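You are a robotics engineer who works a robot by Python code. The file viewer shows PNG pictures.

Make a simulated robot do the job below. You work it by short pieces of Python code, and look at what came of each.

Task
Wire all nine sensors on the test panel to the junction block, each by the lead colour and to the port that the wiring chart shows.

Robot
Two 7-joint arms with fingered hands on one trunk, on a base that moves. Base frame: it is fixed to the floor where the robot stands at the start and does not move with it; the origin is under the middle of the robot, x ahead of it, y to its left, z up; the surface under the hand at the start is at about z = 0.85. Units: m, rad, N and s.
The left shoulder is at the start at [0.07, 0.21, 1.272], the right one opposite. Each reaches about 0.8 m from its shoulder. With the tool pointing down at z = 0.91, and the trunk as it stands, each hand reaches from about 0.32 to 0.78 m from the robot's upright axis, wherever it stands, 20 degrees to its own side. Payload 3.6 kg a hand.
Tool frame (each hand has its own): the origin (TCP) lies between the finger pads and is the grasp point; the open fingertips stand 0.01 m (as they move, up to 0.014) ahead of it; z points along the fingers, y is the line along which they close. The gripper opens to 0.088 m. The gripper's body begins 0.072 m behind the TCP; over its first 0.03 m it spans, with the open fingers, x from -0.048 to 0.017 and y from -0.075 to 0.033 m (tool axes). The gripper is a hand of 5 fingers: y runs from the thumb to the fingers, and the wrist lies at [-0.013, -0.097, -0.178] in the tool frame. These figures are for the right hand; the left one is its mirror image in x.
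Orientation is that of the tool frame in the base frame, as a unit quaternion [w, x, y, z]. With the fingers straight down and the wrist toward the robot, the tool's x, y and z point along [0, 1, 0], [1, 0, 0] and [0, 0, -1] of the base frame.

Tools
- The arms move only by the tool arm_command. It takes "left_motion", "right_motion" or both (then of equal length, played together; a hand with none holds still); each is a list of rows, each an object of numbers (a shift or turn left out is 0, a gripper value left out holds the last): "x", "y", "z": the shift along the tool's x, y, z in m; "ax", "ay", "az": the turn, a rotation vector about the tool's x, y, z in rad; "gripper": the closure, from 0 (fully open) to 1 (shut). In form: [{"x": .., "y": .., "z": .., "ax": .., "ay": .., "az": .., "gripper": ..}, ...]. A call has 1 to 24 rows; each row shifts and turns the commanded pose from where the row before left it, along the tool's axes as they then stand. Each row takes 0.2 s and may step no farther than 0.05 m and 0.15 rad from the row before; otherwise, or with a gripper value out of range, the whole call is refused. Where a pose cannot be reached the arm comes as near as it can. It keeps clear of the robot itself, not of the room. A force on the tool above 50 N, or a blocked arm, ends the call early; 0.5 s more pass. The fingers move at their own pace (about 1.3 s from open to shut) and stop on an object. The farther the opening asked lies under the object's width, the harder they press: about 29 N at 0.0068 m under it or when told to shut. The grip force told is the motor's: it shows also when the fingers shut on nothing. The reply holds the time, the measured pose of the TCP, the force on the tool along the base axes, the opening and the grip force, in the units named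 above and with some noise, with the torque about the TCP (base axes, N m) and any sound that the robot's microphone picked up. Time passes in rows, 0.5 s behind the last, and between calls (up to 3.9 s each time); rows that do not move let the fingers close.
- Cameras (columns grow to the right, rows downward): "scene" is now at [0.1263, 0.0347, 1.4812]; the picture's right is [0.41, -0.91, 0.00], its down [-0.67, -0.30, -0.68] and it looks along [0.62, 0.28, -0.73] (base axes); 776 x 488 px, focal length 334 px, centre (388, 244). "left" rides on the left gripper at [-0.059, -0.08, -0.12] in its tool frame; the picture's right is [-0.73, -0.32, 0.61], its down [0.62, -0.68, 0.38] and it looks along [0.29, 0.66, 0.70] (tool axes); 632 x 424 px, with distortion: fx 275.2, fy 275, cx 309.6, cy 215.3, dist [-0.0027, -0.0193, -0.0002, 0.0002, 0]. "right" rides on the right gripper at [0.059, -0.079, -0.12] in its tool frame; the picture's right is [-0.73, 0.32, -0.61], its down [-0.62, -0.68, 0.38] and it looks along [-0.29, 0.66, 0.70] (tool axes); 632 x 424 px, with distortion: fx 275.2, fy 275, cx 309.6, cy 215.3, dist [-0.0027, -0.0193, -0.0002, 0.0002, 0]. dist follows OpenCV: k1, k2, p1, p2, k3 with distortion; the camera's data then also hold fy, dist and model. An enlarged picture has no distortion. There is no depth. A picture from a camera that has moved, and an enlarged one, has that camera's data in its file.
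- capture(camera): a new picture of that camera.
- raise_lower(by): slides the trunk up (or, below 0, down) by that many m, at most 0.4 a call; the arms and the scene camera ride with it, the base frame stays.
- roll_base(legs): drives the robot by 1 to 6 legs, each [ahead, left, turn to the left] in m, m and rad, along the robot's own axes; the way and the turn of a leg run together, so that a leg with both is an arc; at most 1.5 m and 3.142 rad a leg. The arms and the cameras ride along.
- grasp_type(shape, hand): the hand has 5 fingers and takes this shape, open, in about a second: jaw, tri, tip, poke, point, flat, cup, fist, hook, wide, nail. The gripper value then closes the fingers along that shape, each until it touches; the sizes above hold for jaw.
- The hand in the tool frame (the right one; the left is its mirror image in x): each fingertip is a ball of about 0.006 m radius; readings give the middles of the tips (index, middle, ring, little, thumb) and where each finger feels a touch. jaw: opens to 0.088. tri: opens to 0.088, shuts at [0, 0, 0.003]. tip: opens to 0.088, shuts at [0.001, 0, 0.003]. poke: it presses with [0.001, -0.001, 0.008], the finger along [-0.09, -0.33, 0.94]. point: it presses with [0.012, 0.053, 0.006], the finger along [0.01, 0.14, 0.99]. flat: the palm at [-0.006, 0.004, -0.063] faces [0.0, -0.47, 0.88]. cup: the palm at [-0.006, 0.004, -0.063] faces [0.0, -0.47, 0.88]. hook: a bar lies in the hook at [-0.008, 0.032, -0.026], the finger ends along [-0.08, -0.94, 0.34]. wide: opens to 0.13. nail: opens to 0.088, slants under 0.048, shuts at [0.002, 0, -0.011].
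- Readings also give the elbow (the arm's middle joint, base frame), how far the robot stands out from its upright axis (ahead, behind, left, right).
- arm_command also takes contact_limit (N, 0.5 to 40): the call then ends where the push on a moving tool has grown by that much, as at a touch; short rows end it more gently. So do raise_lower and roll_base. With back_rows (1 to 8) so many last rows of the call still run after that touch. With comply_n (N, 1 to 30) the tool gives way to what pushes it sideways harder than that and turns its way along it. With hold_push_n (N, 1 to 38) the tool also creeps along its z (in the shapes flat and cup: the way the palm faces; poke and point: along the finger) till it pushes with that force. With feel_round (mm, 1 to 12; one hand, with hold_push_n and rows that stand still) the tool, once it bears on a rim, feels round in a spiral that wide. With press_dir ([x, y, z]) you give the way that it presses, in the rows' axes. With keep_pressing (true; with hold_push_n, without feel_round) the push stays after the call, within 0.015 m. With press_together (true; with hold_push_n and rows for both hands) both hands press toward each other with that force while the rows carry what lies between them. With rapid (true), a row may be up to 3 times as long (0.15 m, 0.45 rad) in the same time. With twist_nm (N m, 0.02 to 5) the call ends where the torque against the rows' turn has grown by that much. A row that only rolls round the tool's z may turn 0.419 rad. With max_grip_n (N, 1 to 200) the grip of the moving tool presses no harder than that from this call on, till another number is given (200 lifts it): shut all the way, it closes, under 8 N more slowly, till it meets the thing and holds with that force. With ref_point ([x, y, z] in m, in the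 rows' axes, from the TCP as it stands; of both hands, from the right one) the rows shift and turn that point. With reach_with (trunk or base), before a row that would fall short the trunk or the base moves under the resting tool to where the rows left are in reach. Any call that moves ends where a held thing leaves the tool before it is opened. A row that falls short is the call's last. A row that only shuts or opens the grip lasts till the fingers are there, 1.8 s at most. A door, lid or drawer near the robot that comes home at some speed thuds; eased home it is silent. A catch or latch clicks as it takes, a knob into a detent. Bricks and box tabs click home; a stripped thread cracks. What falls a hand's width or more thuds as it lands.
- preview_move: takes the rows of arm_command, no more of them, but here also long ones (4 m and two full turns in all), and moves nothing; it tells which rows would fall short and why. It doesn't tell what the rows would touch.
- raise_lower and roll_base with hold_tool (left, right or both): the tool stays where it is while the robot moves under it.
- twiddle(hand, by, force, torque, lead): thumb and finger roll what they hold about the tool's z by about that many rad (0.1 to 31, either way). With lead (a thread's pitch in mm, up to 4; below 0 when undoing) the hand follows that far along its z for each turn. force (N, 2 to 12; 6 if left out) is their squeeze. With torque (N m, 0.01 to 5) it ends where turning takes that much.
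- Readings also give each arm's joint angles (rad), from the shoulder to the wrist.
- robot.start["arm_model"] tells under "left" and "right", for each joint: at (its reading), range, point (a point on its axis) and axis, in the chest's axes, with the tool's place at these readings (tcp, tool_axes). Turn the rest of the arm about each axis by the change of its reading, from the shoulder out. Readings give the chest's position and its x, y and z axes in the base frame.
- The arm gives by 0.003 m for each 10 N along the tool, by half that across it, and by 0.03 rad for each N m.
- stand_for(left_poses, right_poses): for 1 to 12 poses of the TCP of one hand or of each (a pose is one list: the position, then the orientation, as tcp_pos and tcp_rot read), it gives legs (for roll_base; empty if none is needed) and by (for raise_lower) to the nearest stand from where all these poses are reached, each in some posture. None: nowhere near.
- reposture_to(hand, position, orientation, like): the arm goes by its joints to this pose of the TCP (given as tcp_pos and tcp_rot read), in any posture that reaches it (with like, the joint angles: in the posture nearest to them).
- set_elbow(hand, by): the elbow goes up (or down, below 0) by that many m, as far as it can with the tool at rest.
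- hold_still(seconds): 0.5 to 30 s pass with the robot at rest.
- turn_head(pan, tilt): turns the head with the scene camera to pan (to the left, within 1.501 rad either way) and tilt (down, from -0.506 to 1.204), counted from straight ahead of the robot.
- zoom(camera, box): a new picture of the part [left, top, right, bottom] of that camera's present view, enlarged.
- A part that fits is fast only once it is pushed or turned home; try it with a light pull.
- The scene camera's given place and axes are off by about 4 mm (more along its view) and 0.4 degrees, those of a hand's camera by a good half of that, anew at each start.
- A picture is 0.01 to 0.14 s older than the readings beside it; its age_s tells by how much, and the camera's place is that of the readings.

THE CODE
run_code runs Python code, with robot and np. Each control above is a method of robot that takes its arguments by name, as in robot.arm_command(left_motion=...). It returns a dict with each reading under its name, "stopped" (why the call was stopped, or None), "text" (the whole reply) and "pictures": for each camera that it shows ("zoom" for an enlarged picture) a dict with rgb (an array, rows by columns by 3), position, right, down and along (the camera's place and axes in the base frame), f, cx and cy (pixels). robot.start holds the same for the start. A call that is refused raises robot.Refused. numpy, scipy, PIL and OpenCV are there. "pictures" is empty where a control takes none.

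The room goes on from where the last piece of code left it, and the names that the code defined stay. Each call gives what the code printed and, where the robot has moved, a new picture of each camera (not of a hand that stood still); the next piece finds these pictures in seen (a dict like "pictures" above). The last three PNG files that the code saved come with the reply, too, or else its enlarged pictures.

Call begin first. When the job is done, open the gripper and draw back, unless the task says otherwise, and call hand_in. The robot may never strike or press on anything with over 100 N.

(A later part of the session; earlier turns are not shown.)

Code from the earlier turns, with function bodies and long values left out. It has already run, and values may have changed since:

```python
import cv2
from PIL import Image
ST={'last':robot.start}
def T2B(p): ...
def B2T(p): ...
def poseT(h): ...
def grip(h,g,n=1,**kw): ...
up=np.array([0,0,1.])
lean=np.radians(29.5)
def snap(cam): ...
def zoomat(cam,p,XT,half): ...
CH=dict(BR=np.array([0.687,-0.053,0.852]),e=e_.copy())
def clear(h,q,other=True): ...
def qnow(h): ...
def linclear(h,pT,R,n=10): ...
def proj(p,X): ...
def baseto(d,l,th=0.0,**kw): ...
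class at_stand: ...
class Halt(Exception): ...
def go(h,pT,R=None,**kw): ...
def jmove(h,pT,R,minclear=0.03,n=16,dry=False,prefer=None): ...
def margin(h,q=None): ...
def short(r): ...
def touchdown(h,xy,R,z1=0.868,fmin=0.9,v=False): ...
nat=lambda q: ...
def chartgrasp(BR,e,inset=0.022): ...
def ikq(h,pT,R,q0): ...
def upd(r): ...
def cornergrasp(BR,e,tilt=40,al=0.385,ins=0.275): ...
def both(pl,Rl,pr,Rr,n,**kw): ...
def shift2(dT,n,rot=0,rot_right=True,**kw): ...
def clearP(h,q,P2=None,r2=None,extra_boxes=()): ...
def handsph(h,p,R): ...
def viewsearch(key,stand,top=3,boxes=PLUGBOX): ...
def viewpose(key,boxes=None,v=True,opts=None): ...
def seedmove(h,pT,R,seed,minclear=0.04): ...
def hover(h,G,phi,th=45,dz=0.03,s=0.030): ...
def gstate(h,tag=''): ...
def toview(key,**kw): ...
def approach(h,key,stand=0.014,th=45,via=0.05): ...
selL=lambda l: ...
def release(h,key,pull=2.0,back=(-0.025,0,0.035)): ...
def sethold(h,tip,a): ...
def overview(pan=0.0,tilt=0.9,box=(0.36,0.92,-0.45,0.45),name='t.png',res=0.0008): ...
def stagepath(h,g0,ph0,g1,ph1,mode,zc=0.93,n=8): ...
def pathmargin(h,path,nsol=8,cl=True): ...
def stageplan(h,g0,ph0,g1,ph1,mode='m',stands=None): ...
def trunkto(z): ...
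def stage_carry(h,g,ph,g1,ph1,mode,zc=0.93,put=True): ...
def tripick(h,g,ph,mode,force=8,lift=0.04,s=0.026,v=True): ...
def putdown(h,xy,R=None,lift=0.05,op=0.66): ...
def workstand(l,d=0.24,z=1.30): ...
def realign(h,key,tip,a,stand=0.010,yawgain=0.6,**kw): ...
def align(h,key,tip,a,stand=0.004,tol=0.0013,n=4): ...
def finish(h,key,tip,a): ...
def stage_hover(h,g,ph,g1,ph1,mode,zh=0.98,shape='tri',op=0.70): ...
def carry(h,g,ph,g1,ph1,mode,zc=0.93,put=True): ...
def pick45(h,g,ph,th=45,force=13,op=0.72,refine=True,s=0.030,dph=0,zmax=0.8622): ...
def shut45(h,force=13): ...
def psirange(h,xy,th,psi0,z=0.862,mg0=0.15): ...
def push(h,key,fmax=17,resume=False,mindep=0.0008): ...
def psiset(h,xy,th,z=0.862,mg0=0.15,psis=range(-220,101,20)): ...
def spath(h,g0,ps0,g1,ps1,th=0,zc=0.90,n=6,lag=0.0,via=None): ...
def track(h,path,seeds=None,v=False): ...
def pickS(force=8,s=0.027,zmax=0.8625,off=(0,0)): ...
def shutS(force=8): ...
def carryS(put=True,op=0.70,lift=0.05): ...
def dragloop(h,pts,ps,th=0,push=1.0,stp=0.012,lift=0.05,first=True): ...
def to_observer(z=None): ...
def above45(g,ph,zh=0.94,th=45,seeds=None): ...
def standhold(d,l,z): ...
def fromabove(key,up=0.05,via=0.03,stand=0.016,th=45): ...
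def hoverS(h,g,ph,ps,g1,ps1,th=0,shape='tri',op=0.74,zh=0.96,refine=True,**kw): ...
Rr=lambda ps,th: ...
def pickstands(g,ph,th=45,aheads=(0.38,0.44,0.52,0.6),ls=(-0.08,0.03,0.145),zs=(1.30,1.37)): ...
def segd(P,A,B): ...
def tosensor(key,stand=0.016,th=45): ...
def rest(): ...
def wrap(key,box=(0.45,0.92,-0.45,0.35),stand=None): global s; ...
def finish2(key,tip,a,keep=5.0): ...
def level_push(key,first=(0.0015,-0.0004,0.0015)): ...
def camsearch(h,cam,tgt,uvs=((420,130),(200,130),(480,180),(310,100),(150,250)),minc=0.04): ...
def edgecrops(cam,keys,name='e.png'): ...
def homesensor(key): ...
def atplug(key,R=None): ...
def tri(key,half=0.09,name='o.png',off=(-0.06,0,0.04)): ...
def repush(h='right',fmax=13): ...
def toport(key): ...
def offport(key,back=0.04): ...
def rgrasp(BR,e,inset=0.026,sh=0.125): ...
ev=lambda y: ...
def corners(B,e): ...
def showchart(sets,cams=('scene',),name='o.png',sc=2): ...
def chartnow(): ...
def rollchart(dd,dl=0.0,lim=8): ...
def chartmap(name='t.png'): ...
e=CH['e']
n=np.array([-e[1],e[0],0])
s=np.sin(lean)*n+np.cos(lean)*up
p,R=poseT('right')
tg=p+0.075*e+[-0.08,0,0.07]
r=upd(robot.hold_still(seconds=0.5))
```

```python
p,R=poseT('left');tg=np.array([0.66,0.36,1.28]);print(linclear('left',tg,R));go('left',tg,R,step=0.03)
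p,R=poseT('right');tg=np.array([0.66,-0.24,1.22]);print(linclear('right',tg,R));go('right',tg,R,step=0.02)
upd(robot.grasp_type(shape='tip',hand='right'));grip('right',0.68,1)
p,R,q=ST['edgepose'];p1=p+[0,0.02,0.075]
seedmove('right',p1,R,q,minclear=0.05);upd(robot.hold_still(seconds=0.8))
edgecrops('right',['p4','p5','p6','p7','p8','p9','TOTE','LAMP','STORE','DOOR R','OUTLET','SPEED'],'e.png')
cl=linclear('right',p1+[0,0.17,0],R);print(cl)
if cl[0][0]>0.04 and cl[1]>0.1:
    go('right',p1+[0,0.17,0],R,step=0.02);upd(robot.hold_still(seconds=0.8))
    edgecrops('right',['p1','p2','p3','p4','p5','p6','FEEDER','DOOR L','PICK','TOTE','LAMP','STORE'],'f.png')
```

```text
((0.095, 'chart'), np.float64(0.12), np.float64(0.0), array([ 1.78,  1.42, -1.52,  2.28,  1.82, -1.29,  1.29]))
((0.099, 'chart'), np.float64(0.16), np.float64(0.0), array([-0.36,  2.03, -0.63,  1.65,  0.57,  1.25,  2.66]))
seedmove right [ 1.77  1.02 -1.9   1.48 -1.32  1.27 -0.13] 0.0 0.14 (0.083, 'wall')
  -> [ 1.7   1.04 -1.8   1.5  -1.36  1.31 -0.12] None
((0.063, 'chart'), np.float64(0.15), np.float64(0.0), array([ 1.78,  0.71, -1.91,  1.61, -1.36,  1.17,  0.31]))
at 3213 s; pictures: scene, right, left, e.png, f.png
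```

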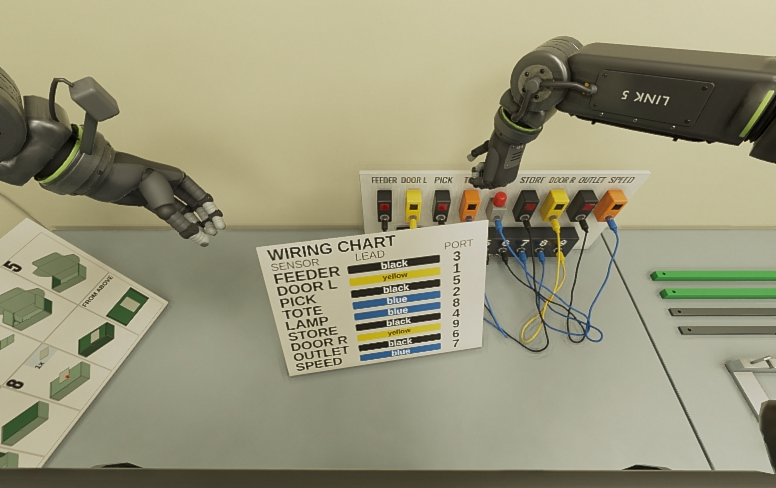

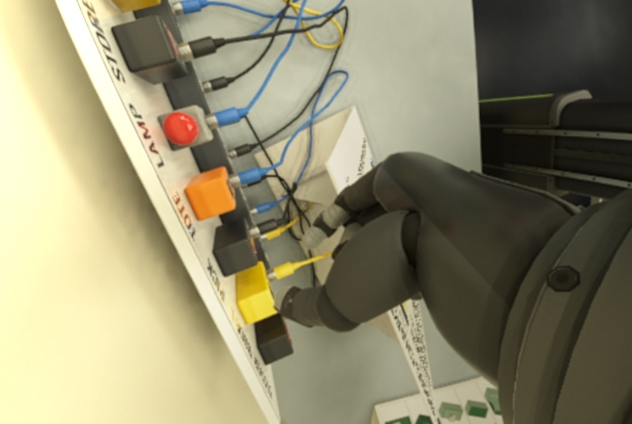

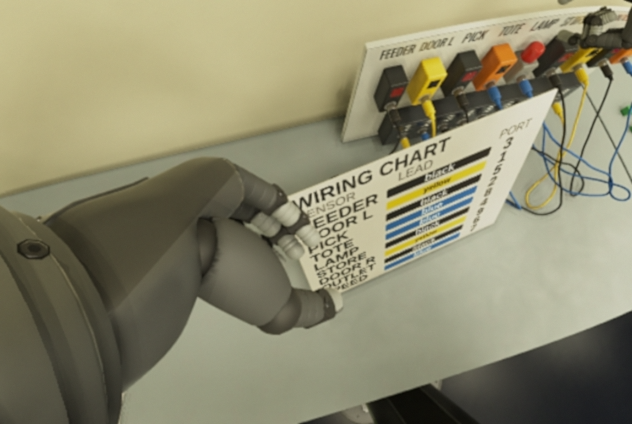

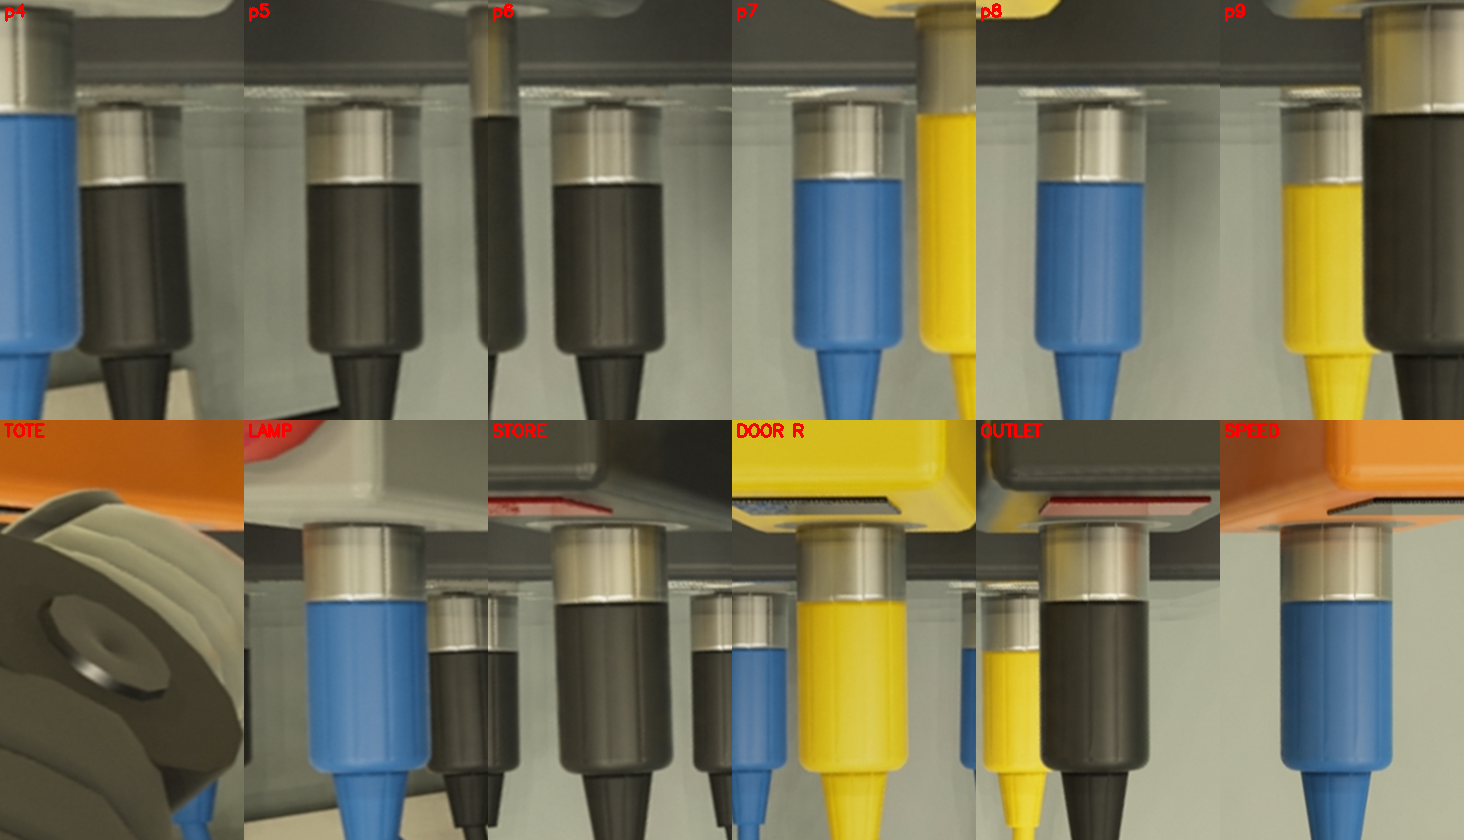

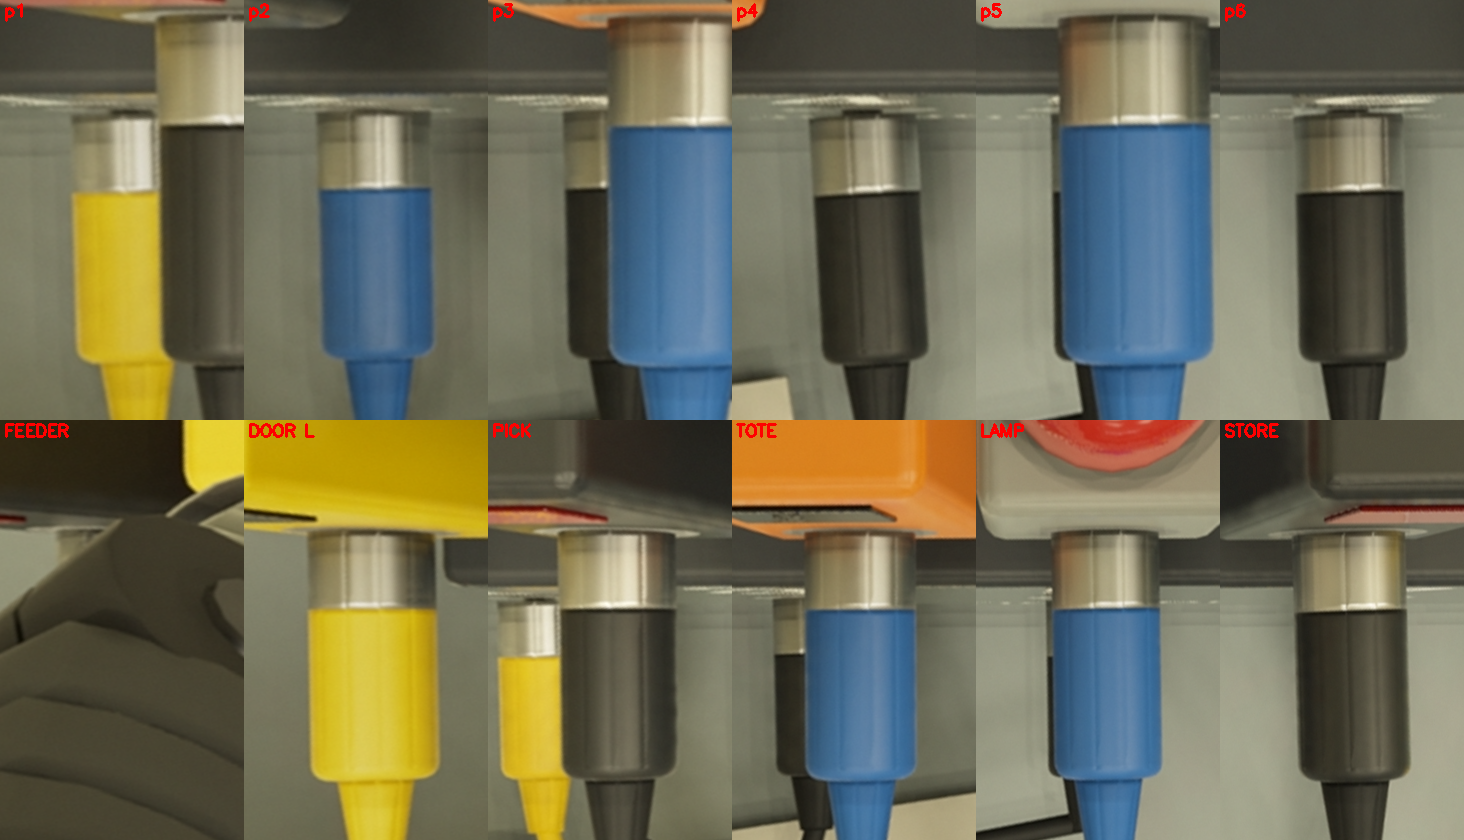

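```python
cl=linclear('right',p1+[0,0.235,0.005],R);print(cl)
if cl[0][0]>0.04 and cl[1]>0.1:
    go('right',p1+[0,0.235,0.005],R,step=0.02);upd(robot.hold_still(seconds=0.8))
edgecrops('right',['FEEDER','DOOR L','p1','p2','p3','p5'],'e.png')
c=snap('right');z=zoomat('right',c,[0.82,0.09,0.87],0.2);Image.fromarray(z['rgb']).resize((1264,848),Image.LANCZOS).save('z0.png')
s0p=robot.start['pictures']['scene'];im=cv2.resize(s0p['rgb'],None,fx=2,fy=2,interpolation=cv2.INTER_CUBIC)
for X in corners(CH['BR'],CH['e'])[:4]+[np.array([0.76,0.68,0.852])]:
    u,v=proj(s0p,T2B(X));cv2.circle(im,(int(2*u+0.5),int(2*v+0.5)),5,(255,0,0),2)
Image.fromarray(im).save('s.png')
```

```text
((0.064, 'chart'), np.float64(0.23), np.float64(0.0), array([ 1.82,  0.55, -1.92,  1.58, -1.32,  1.16,  0.42]))
at 3216 s; pictures: scene, right, e.png, z0.png, s.png
```

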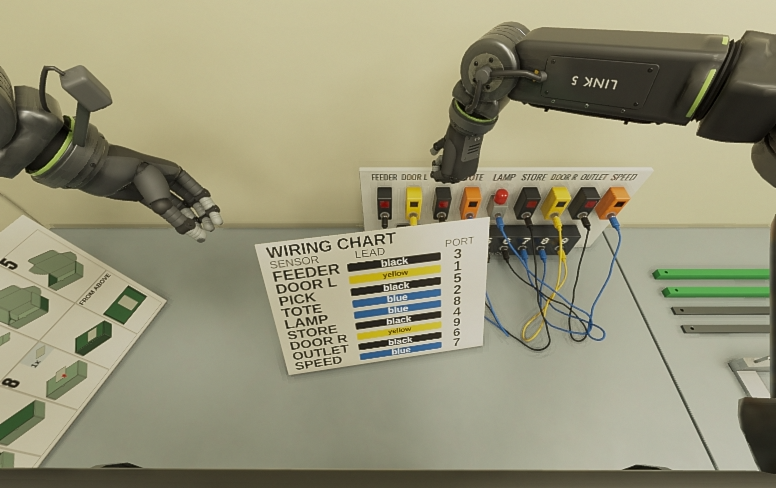

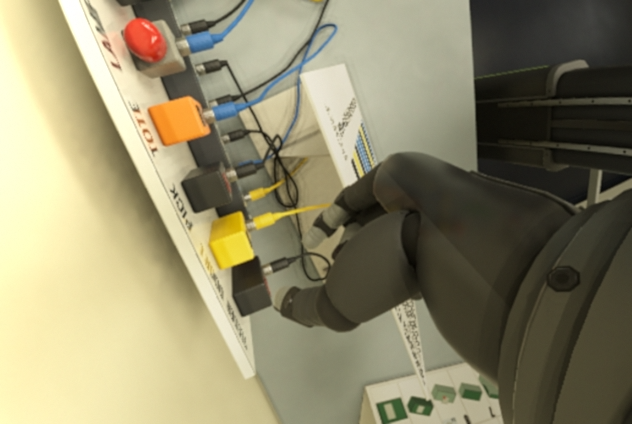

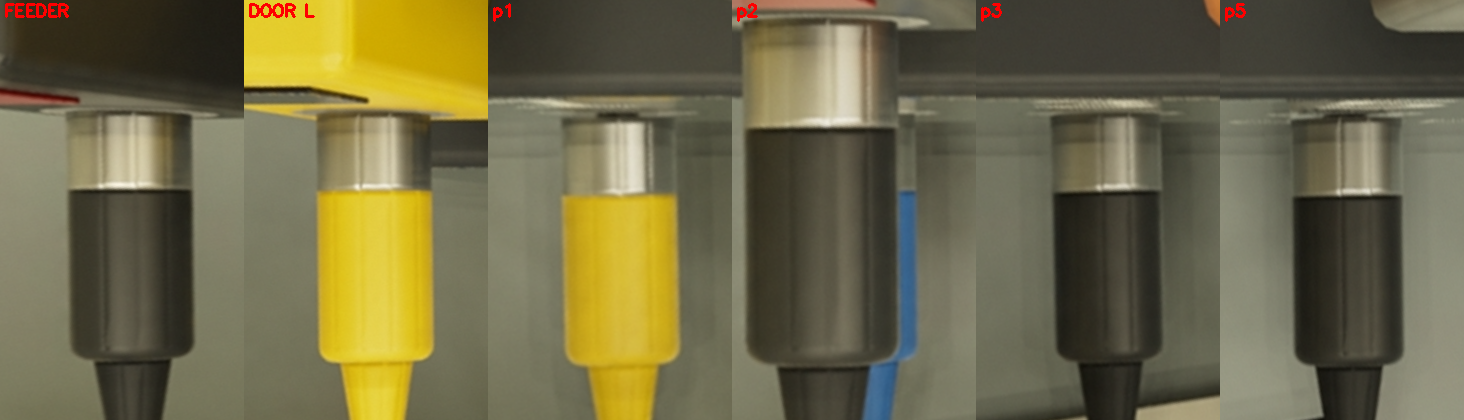

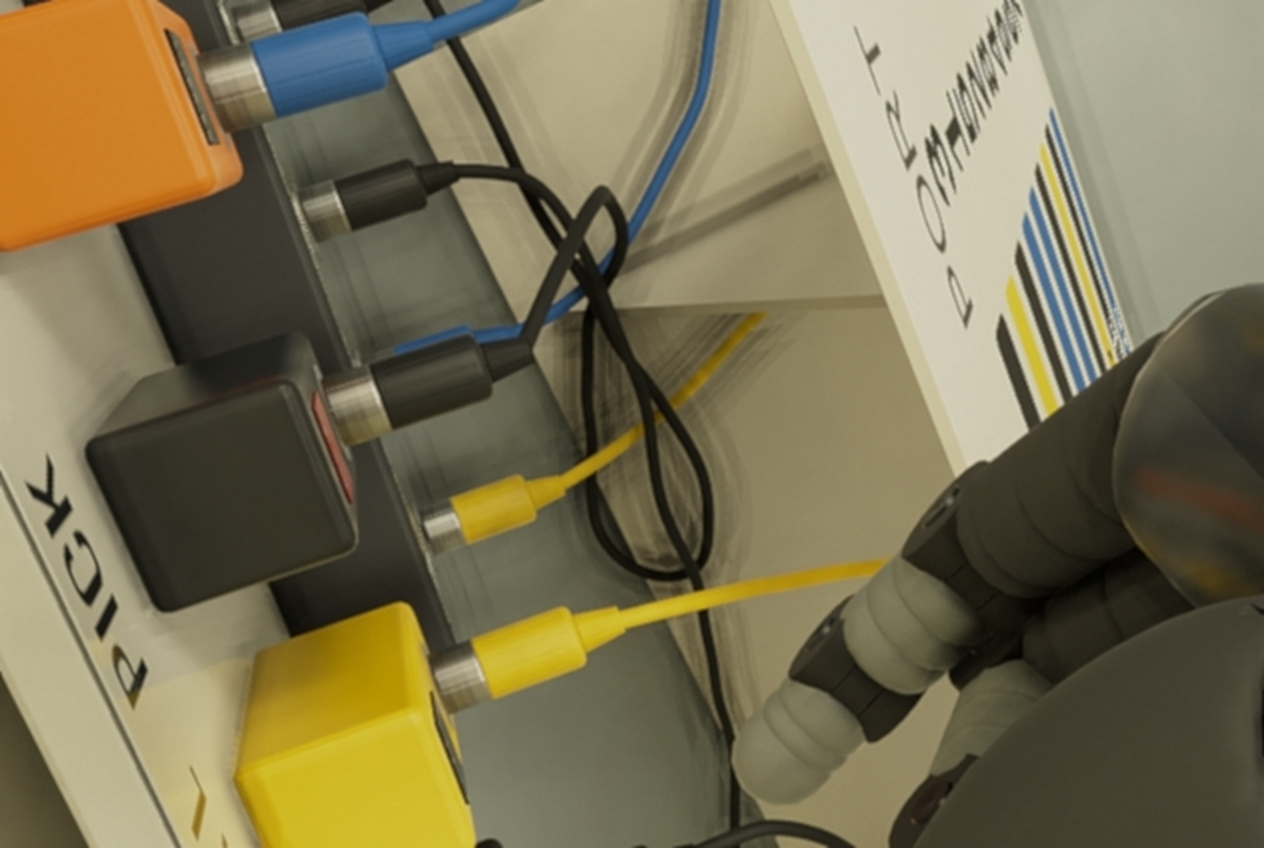

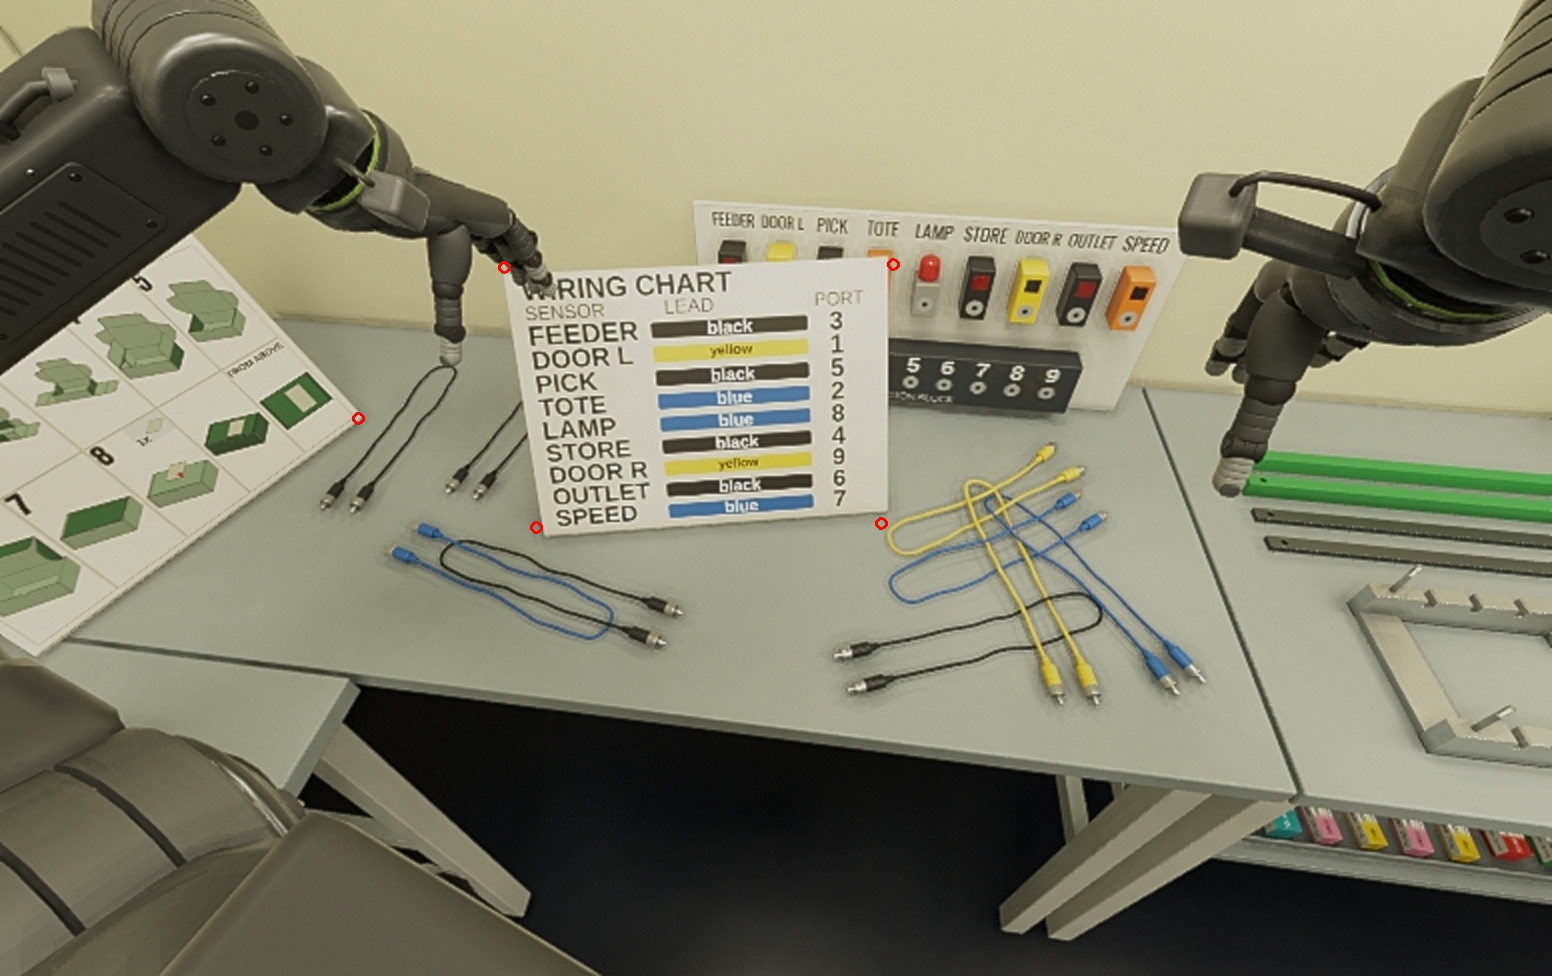

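```python
p,R=poseT('right');tg=np.array([0.74,-0.22,1.27]);print(linclear('right',tg,R));go('right',p+[-0.05,-0.05,0.05],R,step=0.02);go('right',tg,R,step=0.03)
with at_stand(0.05,0.10): print(clear('left',qnow('left')),clear('right',qnow('right')))
baseto(0.05,0.10)
for h in ('left','right'):
    if ST['last'][h+'_shape']!='jaw': upd(robot.grasp_type(shape='jaw',hand=h))
    grip(h,0.0,2)
r=upd(robot.hold_still(seconds=10));print(r.get('heard'),[ (poseT(h)[0].round(2),r[h+'_width']) for h in ('left','right')])
upd(robot.turn_head(pan=0.0,tilt=0.8))
c=snap('scene');z=zoomat('scene',c,[0.82,-0.03,0.96],0.42);Image.fromarray(z['rgb']).resize((1552,976),Image.LANCZOS).save('z0.png')
```

```text
((0.076, 'chart'), np.float64(0.0), np.float64(0.0642), array([ 2.21,  1.44, -1.99,  1.89, -1.29,  1.41, -0.08]))
t=3219.9 stop=None
 right T=[ 0.7484 -0.2006  1.2691] F=[-0.1  0.  -0.3] w=0.0294 g=0.1 q=[2.665, 1.306, -2.56, 1.913, -1.189, 1.415, -0.075]
  right hand out of reach, approached as far as the arm can: row 9 (row 9: joint 3, 6 at its end (1 is at the shoulder); short by 0.022 m and 0.0 rad)
  right joints allow a turn about the tool's z of: [0.175, -2.618]
Traceback (most recent call last):
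  File "code283", line 1, in <module>
    p,R=poseT('right');tg=np.array([0.74,-0.22,1.27]);print(linclear('right',tg,R));go('right',p+[-0.05,-0.05,0.05],R,step=0.02);go('right',tg,R,step=0.03)
                                                                                                                                 ~~^^^^^^^^^^^^^^^^^^^^^^^^
  File "code60", line 7, in go
    brief(r,h);raise Halt('move fell short')
               ^^^^^^^^^^^^^^^^^^^^^^^^^^^^^
Halt: move fell short
at 3220 s; pictures: scene, right
```

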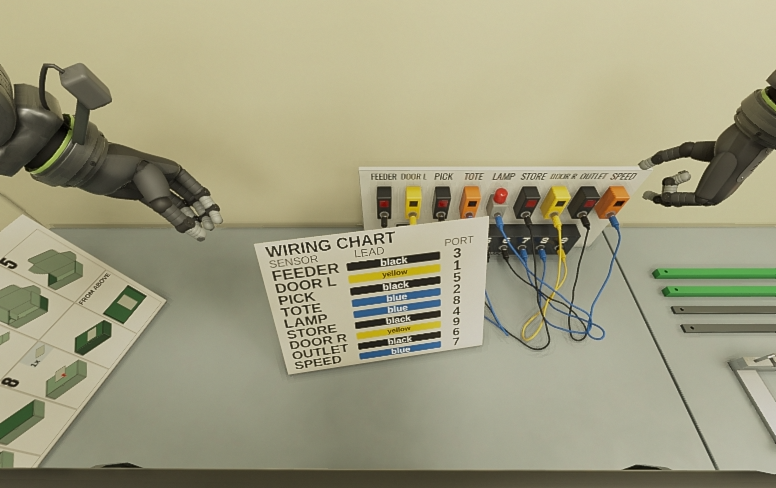

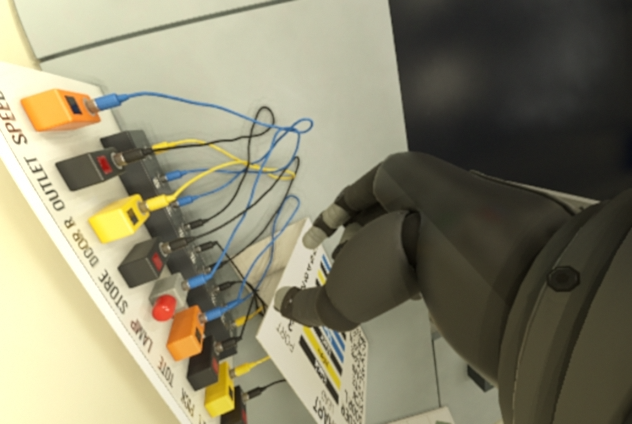

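```python
with at_stand(0.05,0.13): print(clear('left',qnow('left')),clear('right',qnow('right')))
baseto(0.05,0.13)
for h in ('left','right'):
    if ST['last'][h+'_shape']!='jaw': upd(robot.grasp_type(shape='jaw',hand=h))
    grip(h,0.0,2)
r=upd(robot.hold_still(seconds=10));print(r.get('heard'),[ (poseT(h)[0].round(2),r[h+'_width']) for h in ('left','right')])
upd(robot.turn_head(pan=0.0,tilt=0.8))
c=snap('scene');z=zoomat('scene',c,[0.82,-0.03,0.96],0.42);Image.fromarray(z['rgb']).resize((1552,976),Image.LANCZOS).save('z0.png')
```

```text
(0.321, 'chart') (0.393, 'nbr')
base [ 0.0569  0.1331 -0.001 ] None {}
None [(array([0.42, 0.34, 1.28]), 0.0815), (array([ 0.51, -0.22,  1.27]), 0.0828)]
at 3241 s; pictures: scene, right, left, z0.png
```

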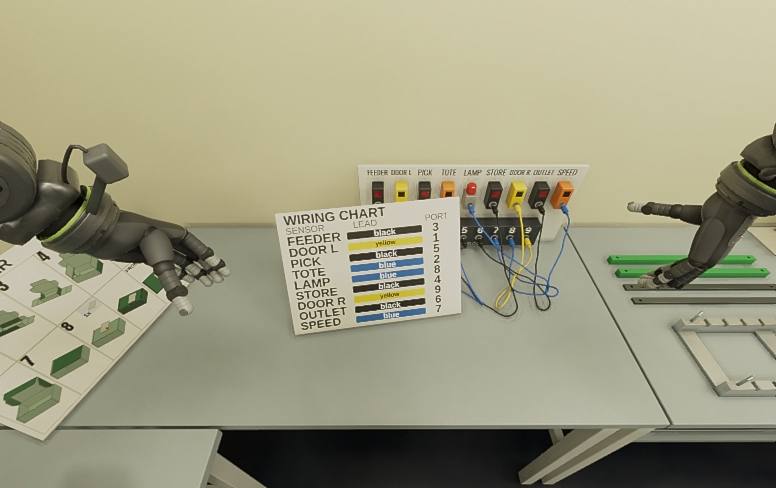

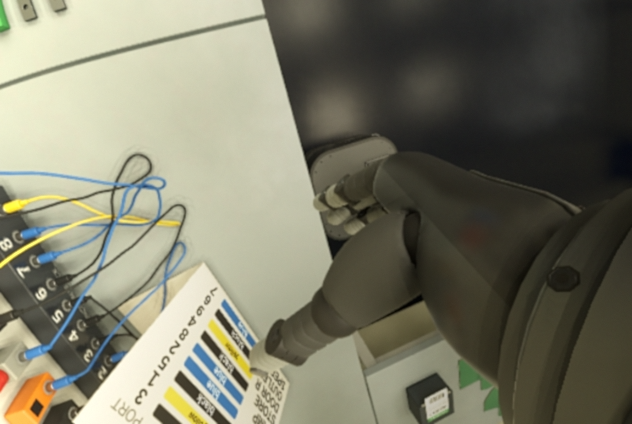

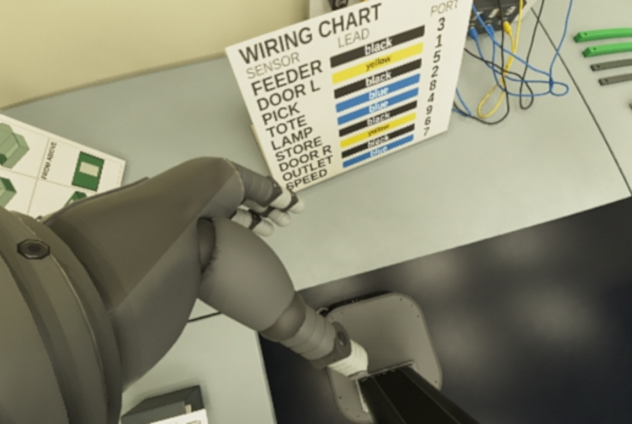

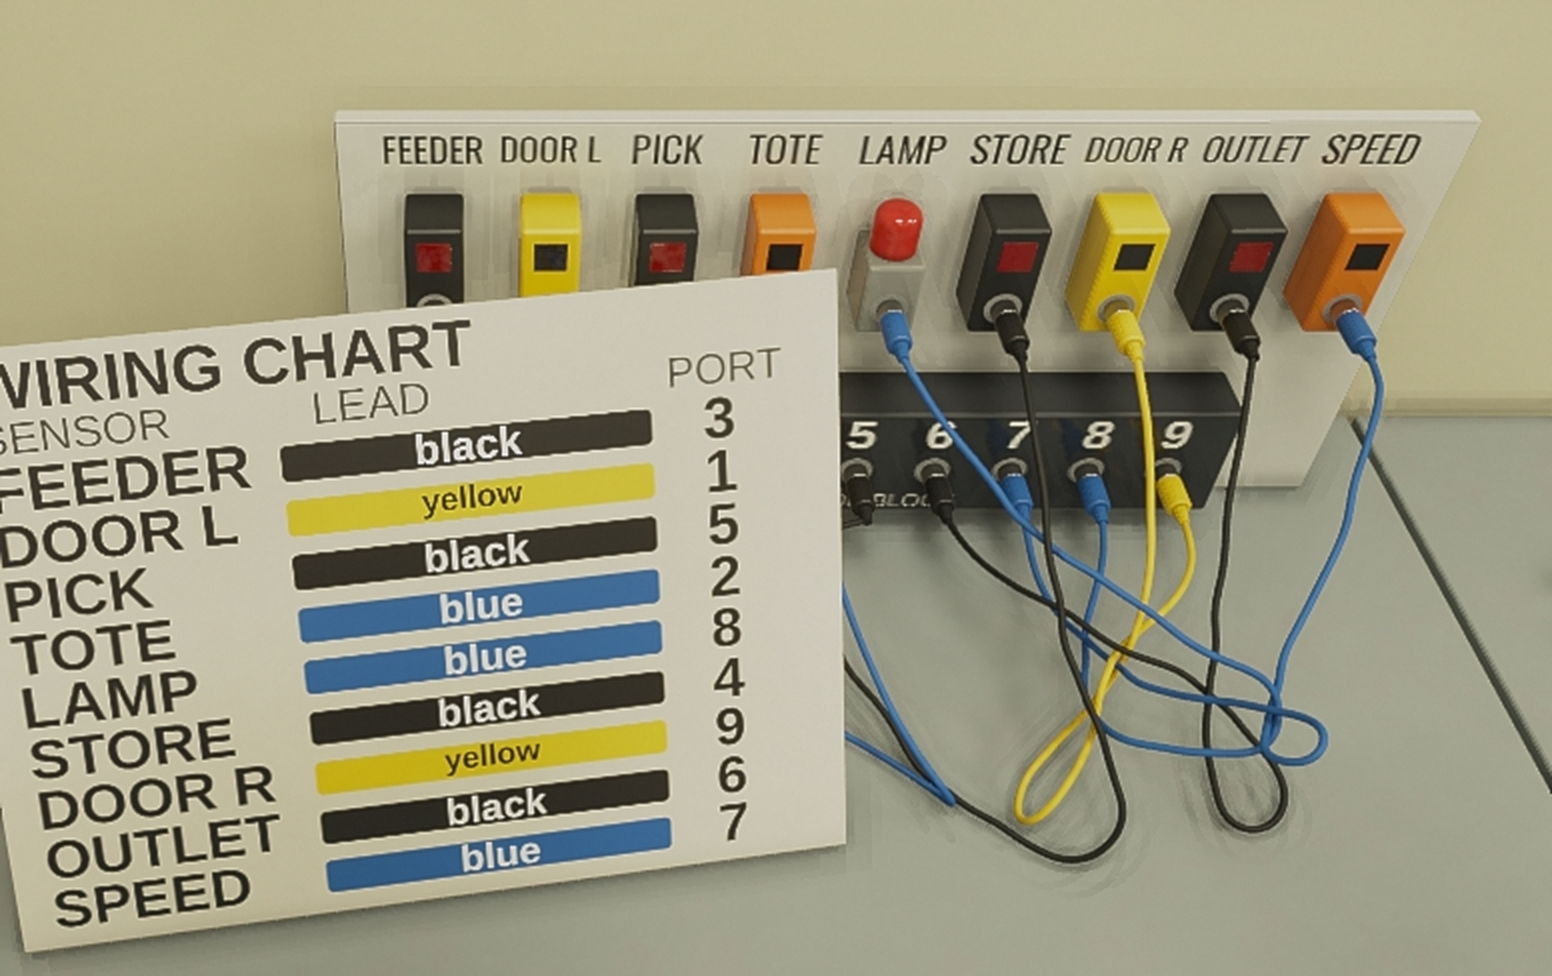

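```python
for i,cam in enumerate(('scene','right','left')):
    c=snap(cam);z=zoomat(cam,c,[0.72,-0.26,0.885],0.12)
    if z is not None: Image.fromarray(z['rgb']).resize((z['rgb'].shape[1]*2,z['rgb'].shape[0]*2),Image.LANCZOS).save(f'z{i}.png')
```

```text
at 3245 s; pictures: z0.png, z1.png, z2.png
```

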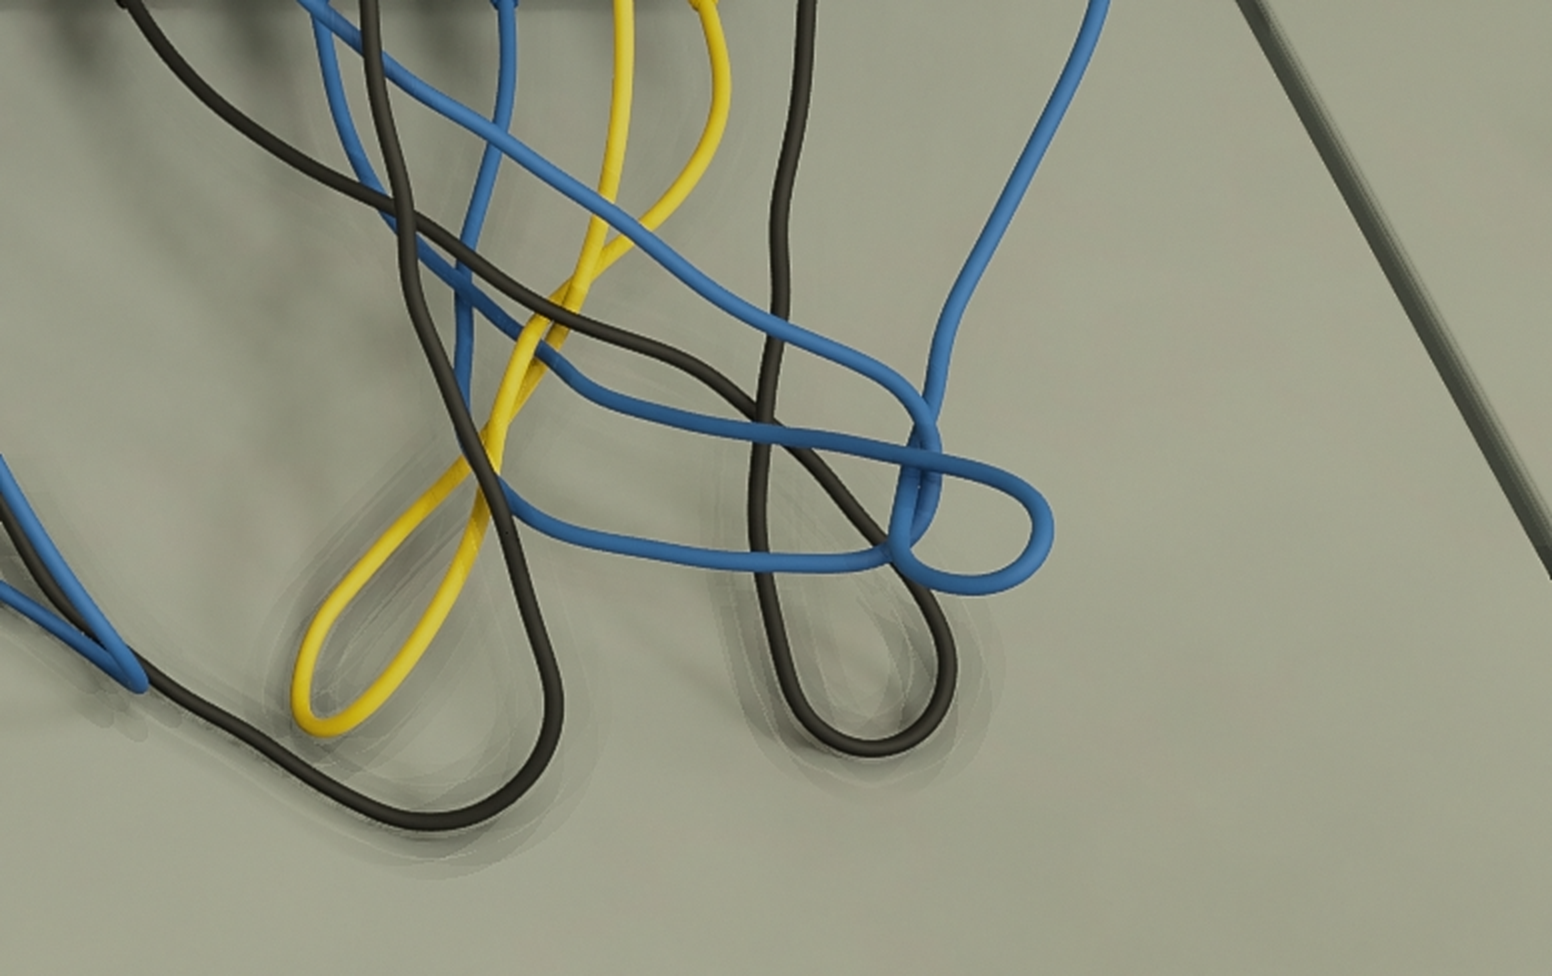

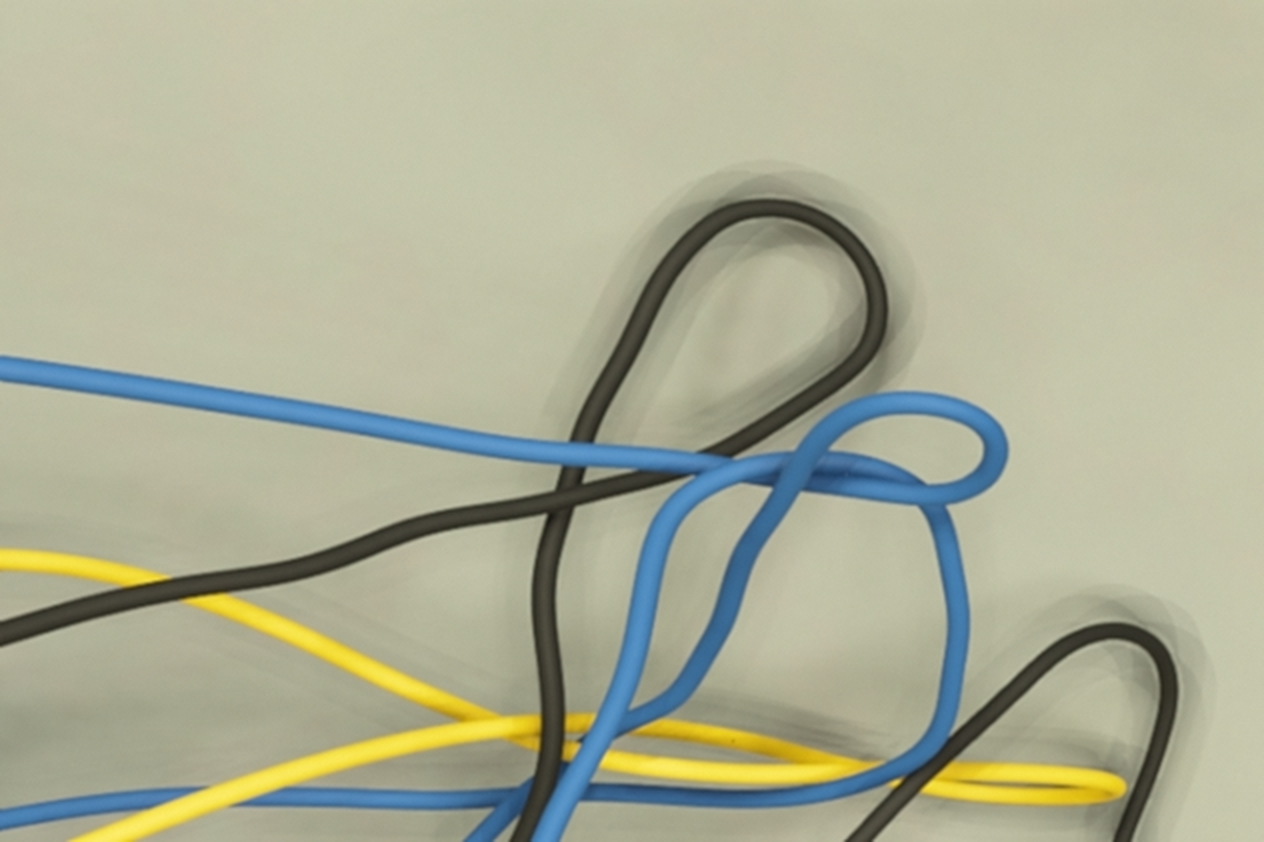

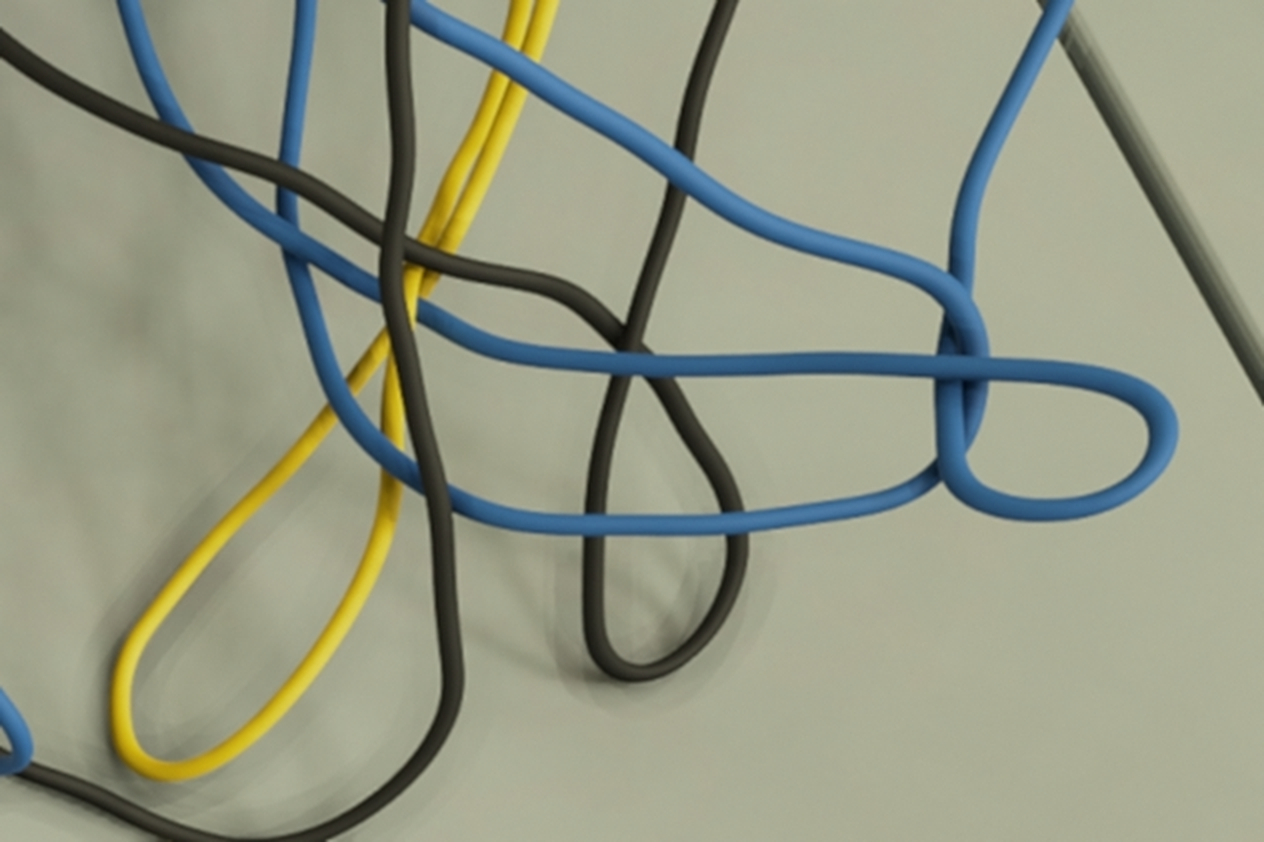

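Request:
hand_in()

```text
Handed in.
```

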